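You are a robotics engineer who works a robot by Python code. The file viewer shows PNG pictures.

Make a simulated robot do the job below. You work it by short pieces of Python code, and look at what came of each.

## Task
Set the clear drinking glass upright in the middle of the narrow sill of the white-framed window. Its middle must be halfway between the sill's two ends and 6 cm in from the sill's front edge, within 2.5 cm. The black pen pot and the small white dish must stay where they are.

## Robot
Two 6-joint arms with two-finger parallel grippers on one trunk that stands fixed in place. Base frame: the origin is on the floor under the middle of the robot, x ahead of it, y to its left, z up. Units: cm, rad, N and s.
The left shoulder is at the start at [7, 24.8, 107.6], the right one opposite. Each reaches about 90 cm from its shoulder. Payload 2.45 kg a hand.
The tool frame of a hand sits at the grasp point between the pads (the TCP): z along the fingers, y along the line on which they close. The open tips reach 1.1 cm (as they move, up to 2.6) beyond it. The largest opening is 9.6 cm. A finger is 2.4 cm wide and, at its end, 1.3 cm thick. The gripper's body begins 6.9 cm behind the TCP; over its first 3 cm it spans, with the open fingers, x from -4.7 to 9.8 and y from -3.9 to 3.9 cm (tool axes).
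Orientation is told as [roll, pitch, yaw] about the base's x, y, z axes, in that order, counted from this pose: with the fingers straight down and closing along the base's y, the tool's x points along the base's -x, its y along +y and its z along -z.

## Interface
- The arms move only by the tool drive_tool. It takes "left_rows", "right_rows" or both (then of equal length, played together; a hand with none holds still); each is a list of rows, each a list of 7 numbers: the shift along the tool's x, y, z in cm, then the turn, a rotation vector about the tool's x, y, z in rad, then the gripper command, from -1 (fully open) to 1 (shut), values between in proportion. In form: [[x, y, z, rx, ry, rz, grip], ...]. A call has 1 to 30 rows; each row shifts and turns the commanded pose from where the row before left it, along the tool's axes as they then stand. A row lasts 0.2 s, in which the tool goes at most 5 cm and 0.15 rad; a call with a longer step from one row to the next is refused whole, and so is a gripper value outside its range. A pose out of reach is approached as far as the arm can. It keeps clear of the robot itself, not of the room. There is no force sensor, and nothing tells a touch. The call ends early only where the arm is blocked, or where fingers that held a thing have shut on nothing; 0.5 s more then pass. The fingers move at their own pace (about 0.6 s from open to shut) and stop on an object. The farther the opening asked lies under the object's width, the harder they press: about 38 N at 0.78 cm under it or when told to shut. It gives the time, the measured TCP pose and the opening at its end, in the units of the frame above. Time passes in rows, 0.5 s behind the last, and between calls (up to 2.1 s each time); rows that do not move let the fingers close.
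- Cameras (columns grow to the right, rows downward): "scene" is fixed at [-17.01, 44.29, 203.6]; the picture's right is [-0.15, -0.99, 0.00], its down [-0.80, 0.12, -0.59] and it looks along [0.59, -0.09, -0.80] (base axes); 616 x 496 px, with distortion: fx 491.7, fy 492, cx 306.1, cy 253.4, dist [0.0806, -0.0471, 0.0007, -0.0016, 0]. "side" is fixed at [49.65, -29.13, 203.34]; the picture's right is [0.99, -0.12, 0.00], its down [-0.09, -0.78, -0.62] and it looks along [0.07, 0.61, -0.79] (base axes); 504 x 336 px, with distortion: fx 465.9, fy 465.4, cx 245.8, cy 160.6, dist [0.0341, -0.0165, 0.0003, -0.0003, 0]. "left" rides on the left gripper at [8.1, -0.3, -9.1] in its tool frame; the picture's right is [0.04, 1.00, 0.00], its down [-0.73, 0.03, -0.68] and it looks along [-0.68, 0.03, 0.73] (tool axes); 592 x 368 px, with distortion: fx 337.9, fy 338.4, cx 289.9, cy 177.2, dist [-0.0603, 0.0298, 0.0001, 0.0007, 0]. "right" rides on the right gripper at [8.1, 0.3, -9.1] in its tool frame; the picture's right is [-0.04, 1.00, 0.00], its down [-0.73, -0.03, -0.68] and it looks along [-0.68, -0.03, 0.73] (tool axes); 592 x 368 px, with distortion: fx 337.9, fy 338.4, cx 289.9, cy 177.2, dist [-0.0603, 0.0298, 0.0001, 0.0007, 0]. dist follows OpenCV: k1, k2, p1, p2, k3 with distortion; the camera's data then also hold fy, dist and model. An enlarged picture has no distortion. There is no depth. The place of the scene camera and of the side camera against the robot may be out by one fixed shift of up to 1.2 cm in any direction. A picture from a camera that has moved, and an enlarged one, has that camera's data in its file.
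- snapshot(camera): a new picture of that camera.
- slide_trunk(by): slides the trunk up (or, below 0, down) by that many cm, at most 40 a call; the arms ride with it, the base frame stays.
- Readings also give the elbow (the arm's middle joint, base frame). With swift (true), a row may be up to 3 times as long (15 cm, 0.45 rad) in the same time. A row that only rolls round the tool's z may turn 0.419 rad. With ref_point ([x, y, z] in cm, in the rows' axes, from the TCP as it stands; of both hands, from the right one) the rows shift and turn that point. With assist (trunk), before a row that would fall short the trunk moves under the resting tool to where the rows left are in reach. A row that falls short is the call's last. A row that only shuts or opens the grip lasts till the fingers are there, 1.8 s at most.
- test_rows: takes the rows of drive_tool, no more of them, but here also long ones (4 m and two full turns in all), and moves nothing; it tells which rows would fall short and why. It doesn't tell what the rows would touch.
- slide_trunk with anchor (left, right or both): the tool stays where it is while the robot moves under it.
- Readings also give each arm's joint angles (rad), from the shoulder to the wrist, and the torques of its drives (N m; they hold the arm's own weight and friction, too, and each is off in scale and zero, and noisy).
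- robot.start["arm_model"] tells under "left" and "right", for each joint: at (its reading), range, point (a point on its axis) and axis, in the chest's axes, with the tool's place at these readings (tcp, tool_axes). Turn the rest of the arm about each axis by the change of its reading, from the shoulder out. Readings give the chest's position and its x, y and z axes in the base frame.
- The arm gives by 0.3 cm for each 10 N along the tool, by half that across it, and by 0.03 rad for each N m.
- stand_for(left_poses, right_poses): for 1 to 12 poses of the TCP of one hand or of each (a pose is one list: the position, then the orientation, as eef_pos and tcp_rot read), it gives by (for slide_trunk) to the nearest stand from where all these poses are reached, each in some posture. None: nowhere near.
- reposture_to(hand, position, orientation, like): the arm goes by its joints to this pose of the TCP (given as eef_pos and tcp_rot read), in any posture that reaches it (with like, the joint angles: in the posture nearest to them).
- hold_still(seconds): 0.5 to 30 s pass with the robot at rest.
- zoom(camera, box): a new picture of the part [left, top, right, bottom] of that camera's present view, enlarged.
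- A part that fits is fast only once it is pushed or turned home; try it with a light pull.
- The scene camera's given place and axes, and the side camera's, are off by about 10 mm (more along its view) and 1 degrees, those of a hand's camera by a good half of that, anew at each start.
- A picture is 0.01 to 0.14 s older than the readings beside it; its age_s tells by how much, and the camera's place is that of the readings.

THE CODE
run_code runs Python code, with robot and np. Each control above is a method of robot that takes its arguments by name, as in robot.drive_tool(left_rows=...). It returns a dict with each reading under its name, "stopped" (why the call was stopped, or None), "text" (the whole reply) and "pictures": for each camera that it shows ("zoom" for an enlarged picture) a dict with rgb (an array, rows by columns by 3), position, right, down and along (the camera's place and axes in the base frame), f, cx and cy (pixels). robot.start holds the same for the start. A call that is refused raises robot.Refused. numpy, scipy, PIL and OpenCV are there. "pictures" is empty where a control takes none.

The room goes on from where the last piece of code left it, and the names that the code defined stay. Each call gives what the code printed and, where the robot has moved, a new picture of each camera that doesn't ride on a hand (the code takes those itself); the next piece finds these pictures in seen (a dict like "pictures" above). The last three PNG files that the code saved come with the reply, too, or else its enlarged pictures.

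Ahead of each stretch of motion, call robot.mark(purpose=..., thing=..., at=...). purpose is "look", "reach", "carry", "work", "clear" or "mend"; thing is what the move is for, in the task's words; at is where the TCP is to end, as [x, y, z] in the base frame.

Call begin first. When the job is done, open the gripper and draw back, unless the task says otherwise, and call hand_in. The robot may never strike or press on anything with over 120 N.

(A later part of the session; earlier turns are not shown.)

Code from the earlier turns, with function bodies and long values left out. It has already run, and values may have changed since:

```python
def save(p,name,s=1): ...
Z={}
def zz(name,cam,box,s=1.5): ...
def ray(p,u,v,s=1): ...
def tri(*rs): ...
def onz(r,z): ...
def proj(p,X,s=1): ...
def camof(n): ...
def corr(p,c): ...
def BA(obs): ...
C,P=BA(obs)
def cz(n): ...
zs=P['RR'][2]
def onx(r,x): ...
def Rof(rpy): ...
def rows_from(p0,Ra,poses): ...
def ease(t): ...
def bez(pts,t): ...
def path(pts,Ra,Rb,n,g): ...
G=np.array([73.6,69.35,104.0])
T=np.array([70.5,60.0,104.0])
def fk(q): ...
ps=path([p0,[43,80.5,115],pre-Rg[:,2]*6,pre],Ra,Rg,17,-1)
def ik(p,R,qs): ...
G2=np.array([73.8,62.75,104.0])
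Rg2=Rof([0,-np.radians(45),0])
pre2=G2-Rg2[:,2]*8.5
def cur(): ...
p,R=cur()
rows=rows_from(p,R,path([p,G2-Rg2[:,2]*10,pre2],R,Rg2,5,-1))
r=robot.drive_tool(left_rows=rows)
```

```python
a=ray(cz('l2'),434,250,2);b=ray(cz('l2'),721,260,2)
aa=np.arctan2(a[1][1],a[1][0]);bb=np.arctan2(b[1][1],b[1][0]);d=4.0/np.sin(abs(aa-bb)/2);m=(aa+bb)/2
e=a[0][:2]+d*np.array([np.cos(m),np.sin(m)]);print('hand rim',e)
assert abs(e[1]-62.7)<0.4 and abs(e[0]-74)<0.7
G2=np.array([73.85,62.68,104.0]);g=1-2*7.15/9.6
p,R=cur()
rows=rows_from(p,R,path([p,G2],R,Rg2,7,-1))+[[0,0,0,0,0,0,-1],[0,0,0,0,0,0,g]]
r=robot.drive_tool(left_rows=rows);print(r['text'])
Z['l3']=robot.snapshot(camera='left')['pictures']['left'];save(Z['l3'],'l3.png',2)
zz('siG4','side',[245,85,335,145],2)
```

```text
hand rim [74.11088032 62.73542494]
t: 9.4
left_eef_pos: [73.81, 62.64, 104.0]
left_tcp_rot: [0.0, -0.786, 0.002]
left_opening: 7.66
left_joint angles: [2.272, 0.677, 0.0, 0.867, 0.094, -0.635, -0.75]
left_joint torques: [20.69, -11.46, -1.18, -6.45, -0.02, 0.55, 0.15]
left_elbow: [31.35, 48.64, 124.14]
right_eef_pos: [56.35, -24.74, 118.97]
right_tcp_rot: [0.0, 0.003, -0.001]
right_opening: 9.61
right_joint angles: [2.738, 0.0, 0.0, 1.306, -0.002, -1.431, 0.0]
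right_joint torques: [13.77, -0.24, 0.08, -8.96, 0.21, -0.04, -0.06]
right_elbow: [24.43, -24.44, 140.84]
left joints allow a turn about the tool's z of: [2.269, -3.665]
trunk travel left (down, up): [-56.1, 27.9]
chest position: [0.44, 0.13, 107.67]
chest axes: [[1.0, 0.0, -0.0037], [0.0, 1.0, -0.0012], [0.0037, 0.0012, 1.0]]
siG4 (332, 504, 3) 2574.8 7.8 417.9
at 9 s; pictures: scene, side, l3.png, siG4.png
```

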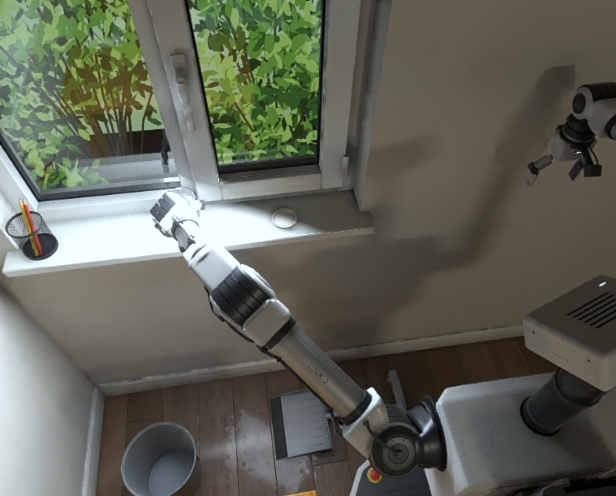

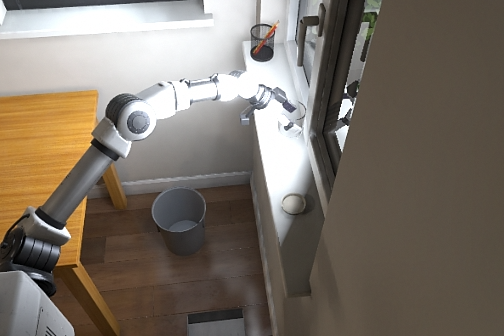

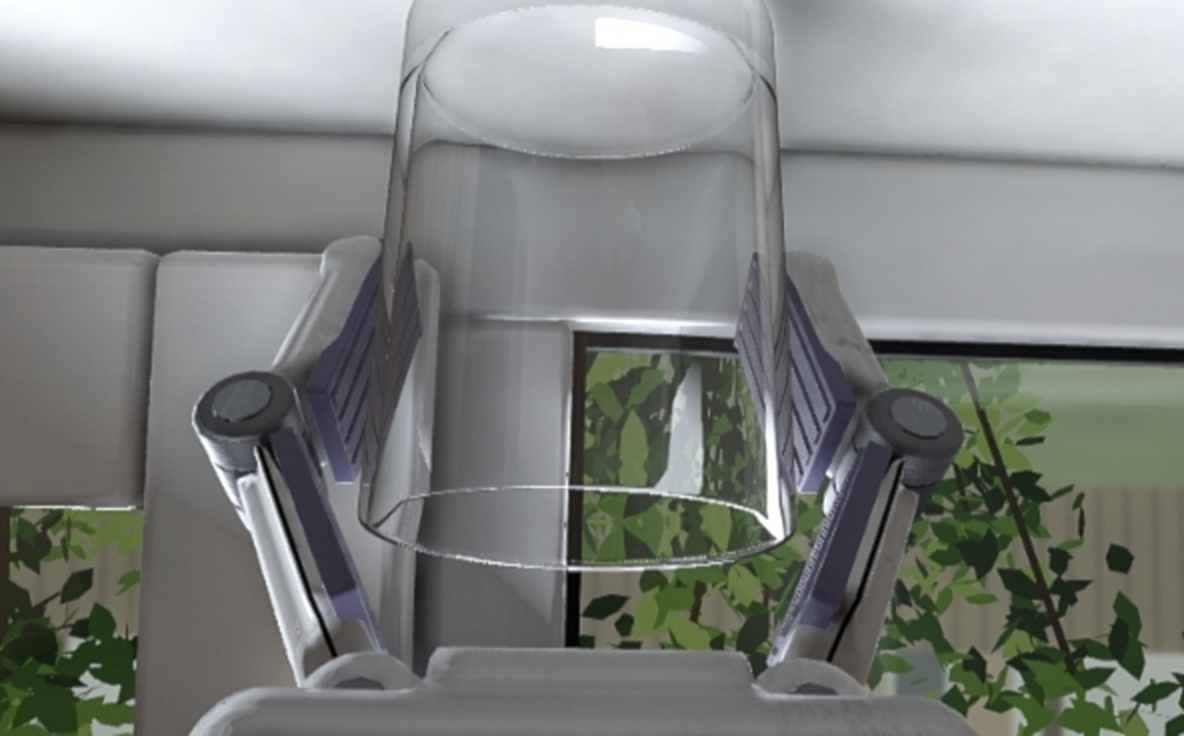

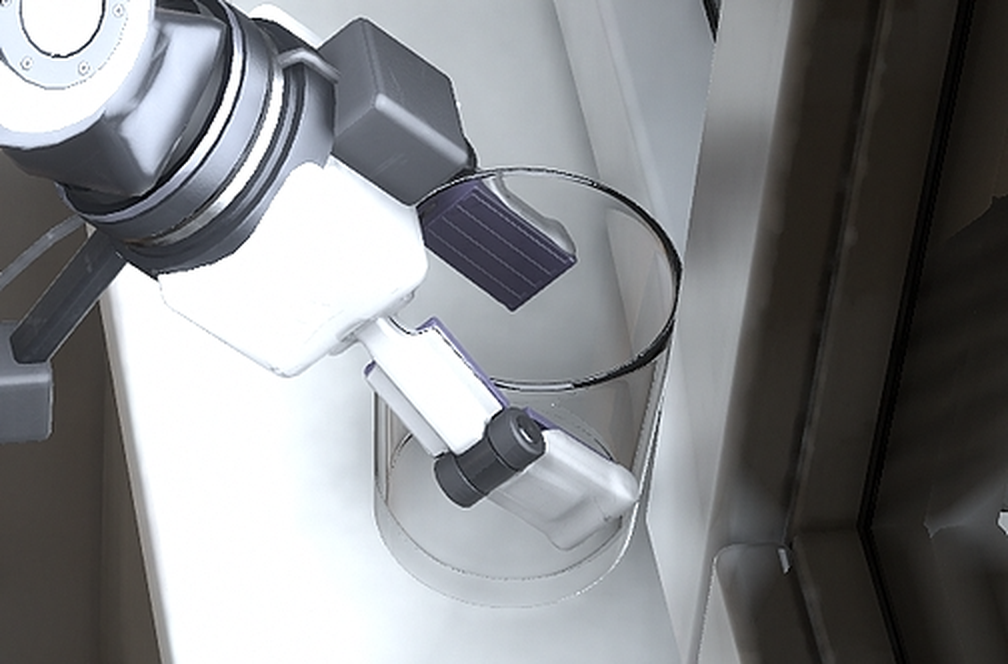

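```python
T=np.array([70.35,60.05,103.95]);p,R=cur()
ps=path([p,p+[-0.3,0,2.8],T+[0,0,2.8],T],R,R,10,g)
rows=rows_from(p,R,ps)
robot.mark(purpose="carry",thing="clear drinking glass",at=T.tolist())
r=robot.drive_tool(left_rows=rows);print(r['text'])
Z['l4']=robot.snapshot(camera='left')['pictures']['left'];save(Z['l4'],'l4.png',2)
zz('siG5','side',[240,90,330,150],2)
```

```text
t: 11.7
left_eef_pos: [70.28, 60.06, 104.07]
left_tcp_rot: [0.0, -0.786, 0.0]
left_opening: 7.66
left_joint angles: [2.468, 0.733, 0.0, 1.178, -0.155, -0.476, -0.592]
left_joint torques: [19.66, -14.01, -0.71, -5.15, 0.1, 0.33, 0.17]
left_elbow: [26.62, 50.16, 127.45]
right_eef_pos: [56.34, -24.72, 118.98]
right_tcp_rot: [0.0, 0.003, -0.001]
right_opening: 9.61
right_joint angles: [2.738, 0.002, 0.0, 1.306, -0.002, -1.429, 0.0]
right_joint torques: [14.26, 0.16, 0.29, -8.44, 0.16, -0.01, 0.0]
right_elbow: [24.41, -24.89, 141.06]
left joints allow a turn about the tool's z of: [2.269, -3.491]
trunk travel left (down, up): [-56.1, 27.9]
chest position: [0.44, 0.16, 107.68]
chest axes: [[1.0, 0.0, -0.0037], [0.0, 1.0, -0.0015], [0.0037, 0.0015, 1.0]]
siG5 (332, 504, 3) 2574.8 35.4 390.2
at 12 s; pictures: scene, side, l4.png, siG5.png
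```

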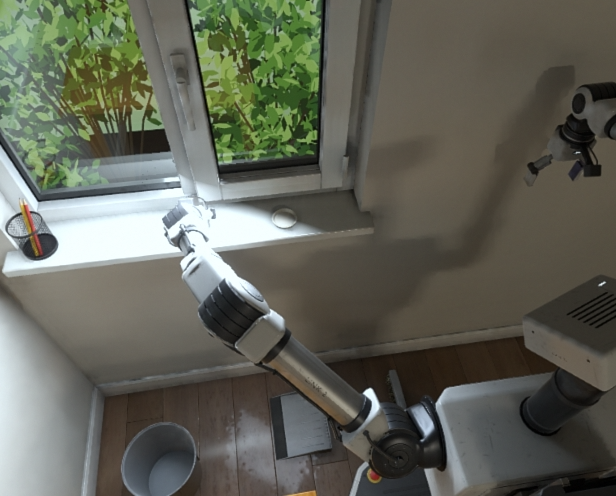

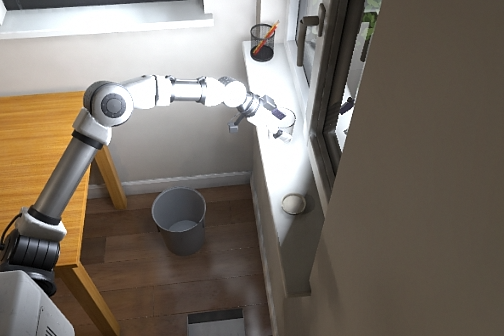

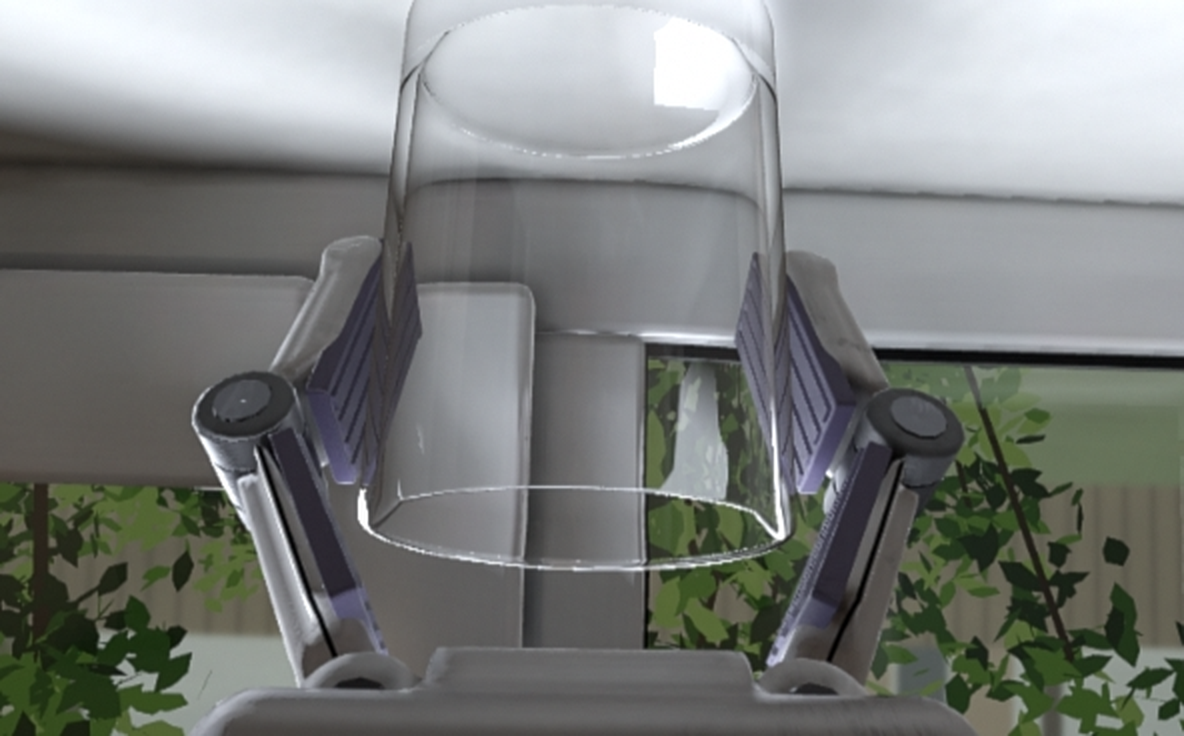

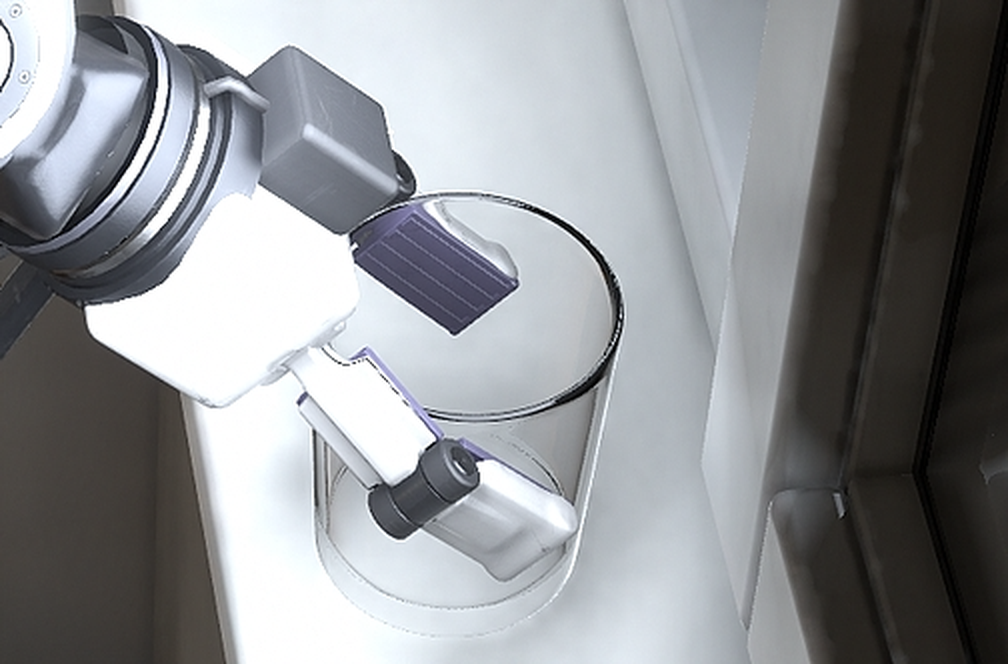

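```python
print('rim',onz(ray(cz('siG5'),469,305,2),107.28))
p,R=cur();E=np.array([57.,67.,112.5])
ps=path([p,p-R[:,2]*7,p-R[:,2]*12,E],R,R,10,-1)
q=r['left_joint angles'];Q=[]
for a,B,_ in ps:
    q,c=ik(a,B,q);Q.append(q);print(a.round(1),q.round(2))
rows=[[0,0,0,0,0,0,-1]]+rows_from(p,R,ps)
t=robot.test_rows(left_rows=rows)['text'];print(t)
if 'every row' in t and np.array(Q)[:,0].max()<2.94:
    robot.mark(purpose="clear",thing="clear drinking glass",at=E.tolist())
    r=robot.drive_tool(left_rows=rows);print(r['text'])
    zz('siG6','side',[240,90,330,150],2);zz('scG6','scene',[145,180,245,260],2)
    Z['l5']=robot.snapshot(camera='left')['pictures']['left'];save(Z['l5'],'l5.png',2)
```

```text
rim [ 70.44384918  59.9000351  107.28      ]
[ 69.9  60.1 104.5] [ 2.48  0.74  0.    1.19 -0.19 -0.48 -0.57]
[ 68.8  60.1 105.6] [ 2.54  0.76  0.    1.23 -0.27 -0.49 -0.51]
[ 67.2  60.1 107.1] [ 2.61  0.78  0.    1.27 -0.37 -0.51 -0.44]
[ 65.5  60.4 108.7] [ 2.7   0.82  0.    1.32 -0.49 -0.54 -0.36]
[ 63.6  60.9 110.2] [ 2.78  0.86  0.    1.35 -0.59 -0.59 -0.3 ]
[ 61.7  61.9 111.3] [ 2.86  0.9   0.    1.37 -0.68 -0.64 -0.27]
[ 60.   63.4 112.1] [ 2.92  0.96  0.    1.37 -0.75 -0.7  -0.26]
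[ 58.5  65.1 112.4] [ 2.98  1.01  0.    1.35 -0.8  -0.76 -0.27]
[ 57.4  66.4 112.5] [ 3.01  1.04  0.    1.33 -0.83 -0.8  -0.29]
[ 57.   67.  112.5] [ 3.02  1.06  0.    1.33 -0.84 -0.81 -0.3 ]
left hand would fall short: row 10 (row 10: joint 1 at its end (1 is at the shoulder); short by 1.4 cm and 0.0 rad; the last pose is in reach with the trunk moved by -10.0 cm; with assist the robot looks for a place from which the rows are in reach)
at 12 s; pictures: scene, side
```

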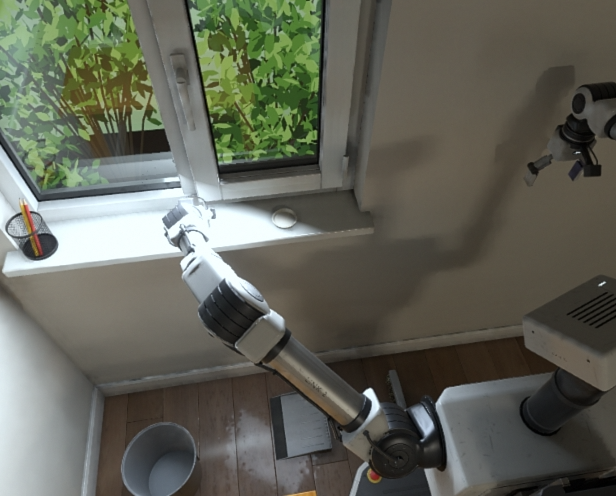

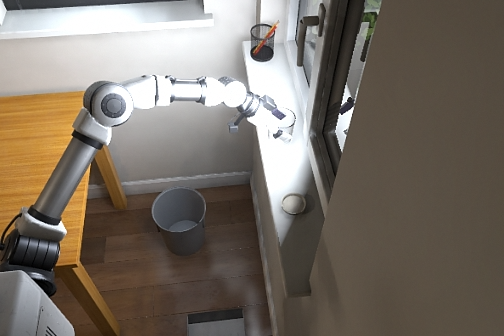

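```python
p,R=cur();E=np.array([59.5,71.,113.])
ps=path([p,p-R[:,2]*7,p-R[:,2]*11,p-R[:,2]*13,E],R,R,11,-1)
q=r['left_joint angles'];Q=[]
for a,B,_ in ps:
    q,c=ik(a,B,q);Q.append(q);print(a.round(1),q.round(2))
rows=[[0,0,0,0,0,0,-1]]+rows_from(p,R,ps)
t=robot.test_rows(left_rows=rows)['text'];print(t)
if 'every row' in t and np.array(Q)[:,0].max()<2.94 and all(a[1]-p[1]<0.3 for a,_,_ in ps if a[2]<109.3):
    robot.mark(purpose="clear",thing="clear drinking glass",at=E.tolist())
    r=robot.drive_tool(left_rows=rows);print(r['text'])
    zz('siG6','side',[240,90,330,150],2);zz('scG6','scene',[145,180,245,260],2)
    Z['l5']=robot.snapshot(camera='left')['pictures']['left'];save(Z['l5'],'l5.png',2)
```

```text
[ 69.8  60.1 104.5] [ 2.49  0.74  0.    1.19 -0.19 -0.48 -0.57]
[ 68.6  60.1 105.7] [ 2.55  0.76  0.    1.23 -0.28 -0.49 -0.51]
[ 67.1  60.1 107.3] [ 2.62  0.79  0.    1.28 -0.39 -0.51 -0.43]
[ 65.4  60.1 108.9] [ 2.7   0.81  0.    1.32 -0.5  -0.55 -0.35]
[ 63.8  60.4 110.4] [ 2.77  0.84  0.    1.35 -0.58 -0.59 -0.3 ]
[ 62.5  61.2 111.6] [ 2.83  0.87  0.    1.36 -0.63 -0.63 -0.28]
[ 61.5  62.7 112.4] [ 2.86  0.9   0.    1.33 -0.65 -0.68 -0.3 ]
[ 60.7  64.9 112.9] [ 2.87  0.93  0.    1.27 -0.63 -0.73 -0.36]
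[ 60.   67.7 113. ] [ 2.85  0.95  0.    1.18 -0.58 -0.78 -0.46]
[ 59.6  70.  113. ] [ 2.81  0.96  0.    1.09 -0.52 -0.83 -0.54]
[ 59.5  71.  113. ] [ 2.8   0.97  0.    1.05 -0.48 -0.85 -0.58]
every row is in reach
t: 14.8
left_eef_pos: [59.58, 71.07, 112.73]
left_tcp_rot: [-0.004, -0.786, 0.003]
left_opening: 9.61
left_joint angles: [2.794, 0.969, 0.0, 1.049, -0.48, -0.841, -0.586]
left_joint torques: [13.9, -22.13, -1.24, -4.03, -0.03, 0.58, 0.16]
left_elbow: [17.36, 55.98, 126.85]
right_eef_pos: [56.35, -24.7, 118.97]
right_tcp_rot: [0.0, 0.003, -0.001]
right_opening: 9.61
right_joint angles: [2.735, 0.002, 0.0, 1.304, -0.002, -1.431, 0.0]
right_joint torques: [13.92, 0.38, -0.16, -8.09, 0.12, 0.04, 0.0]
right_elbow: [24.85, -24.89, 141.09]
left joints allow a turn about the tool's z of: [2.269, -3.491]
trunk travel left (down, up): [-56.1, 27.9]
chest position: [0.38, 0.23, 107.62]
chest axes: [[1.0, 0.0, -0.0032], [0.0, 1.0, -0.002], [0.0032, 0.002, 1.0]]
siG6 (332, 504, 3) 2574.8 35.4 390.2
scG6 (500, 616, 3) 3070.3 996.2 457.8
at 15 s; pictures: scene, side, siG6.png, scG6.png, l5.png
```

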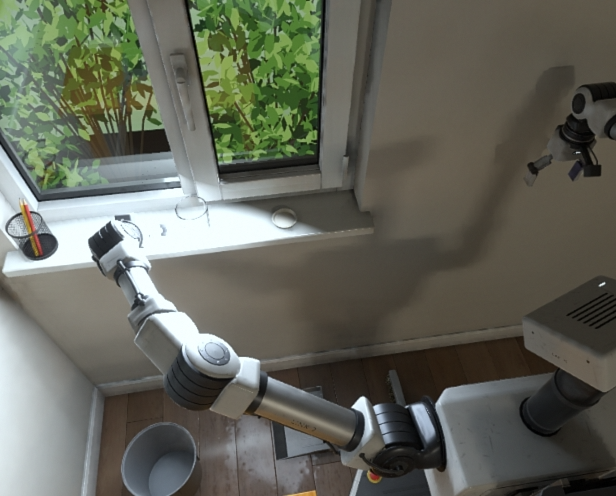

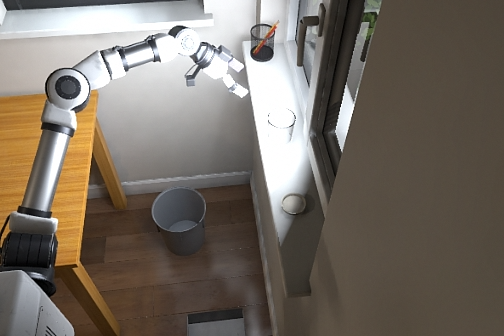

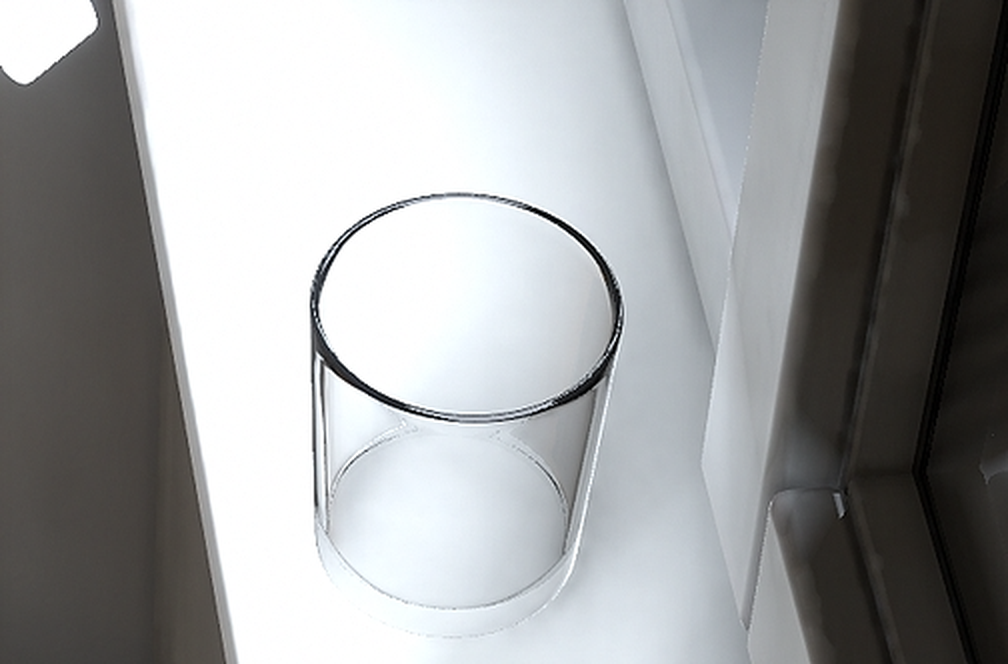

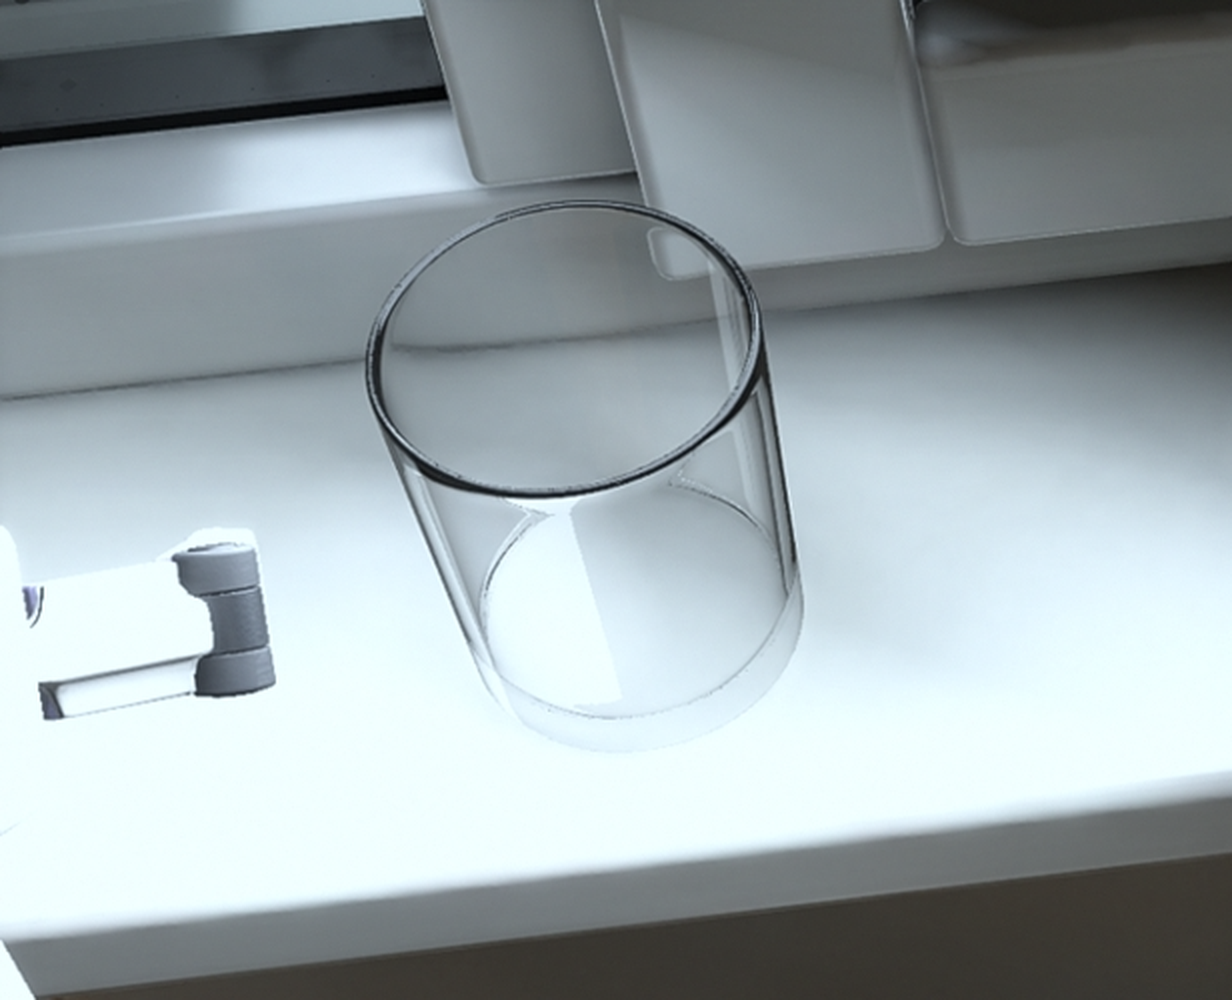

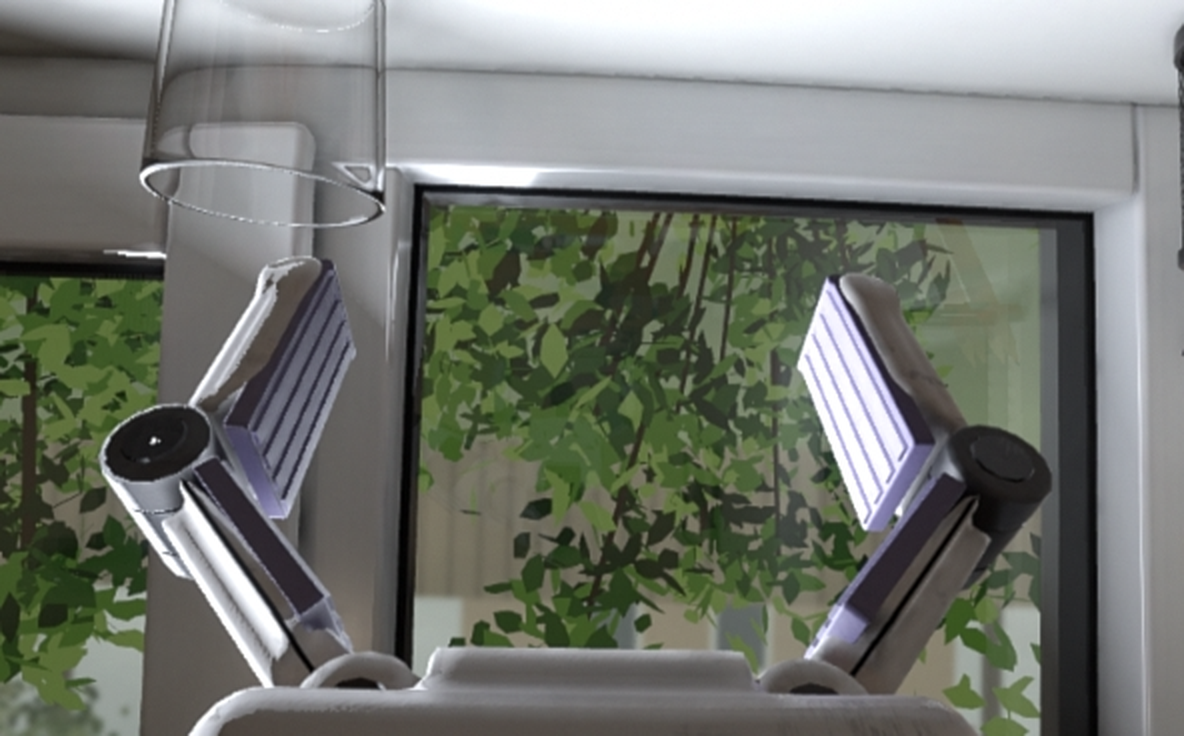

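```python
X,e=tri(ray(cz('scG6'),565,349,2),ray(cz('siG6'),467,307,2));print(X,e)
print('to ends',P['LF'][1]-X[1],X[1]-P['RF'][1])
ed=onz(ray(cz('scG6'),620,878,2),zs);print('edge',ed,'in from edge',X[0]-ed[0])
```

```text
[ 70.4   59.91 107.2 ] [0.0, 0.0]
to ends 47.40989610066555 47.3346467215106
edge [63.9747103  60.59267418 97.85443723] in from edge 6.42528969602823
at 15 s; pictures: none, as the robot has not moved
```

Request:
hand_in()

```text
Handed in.
```

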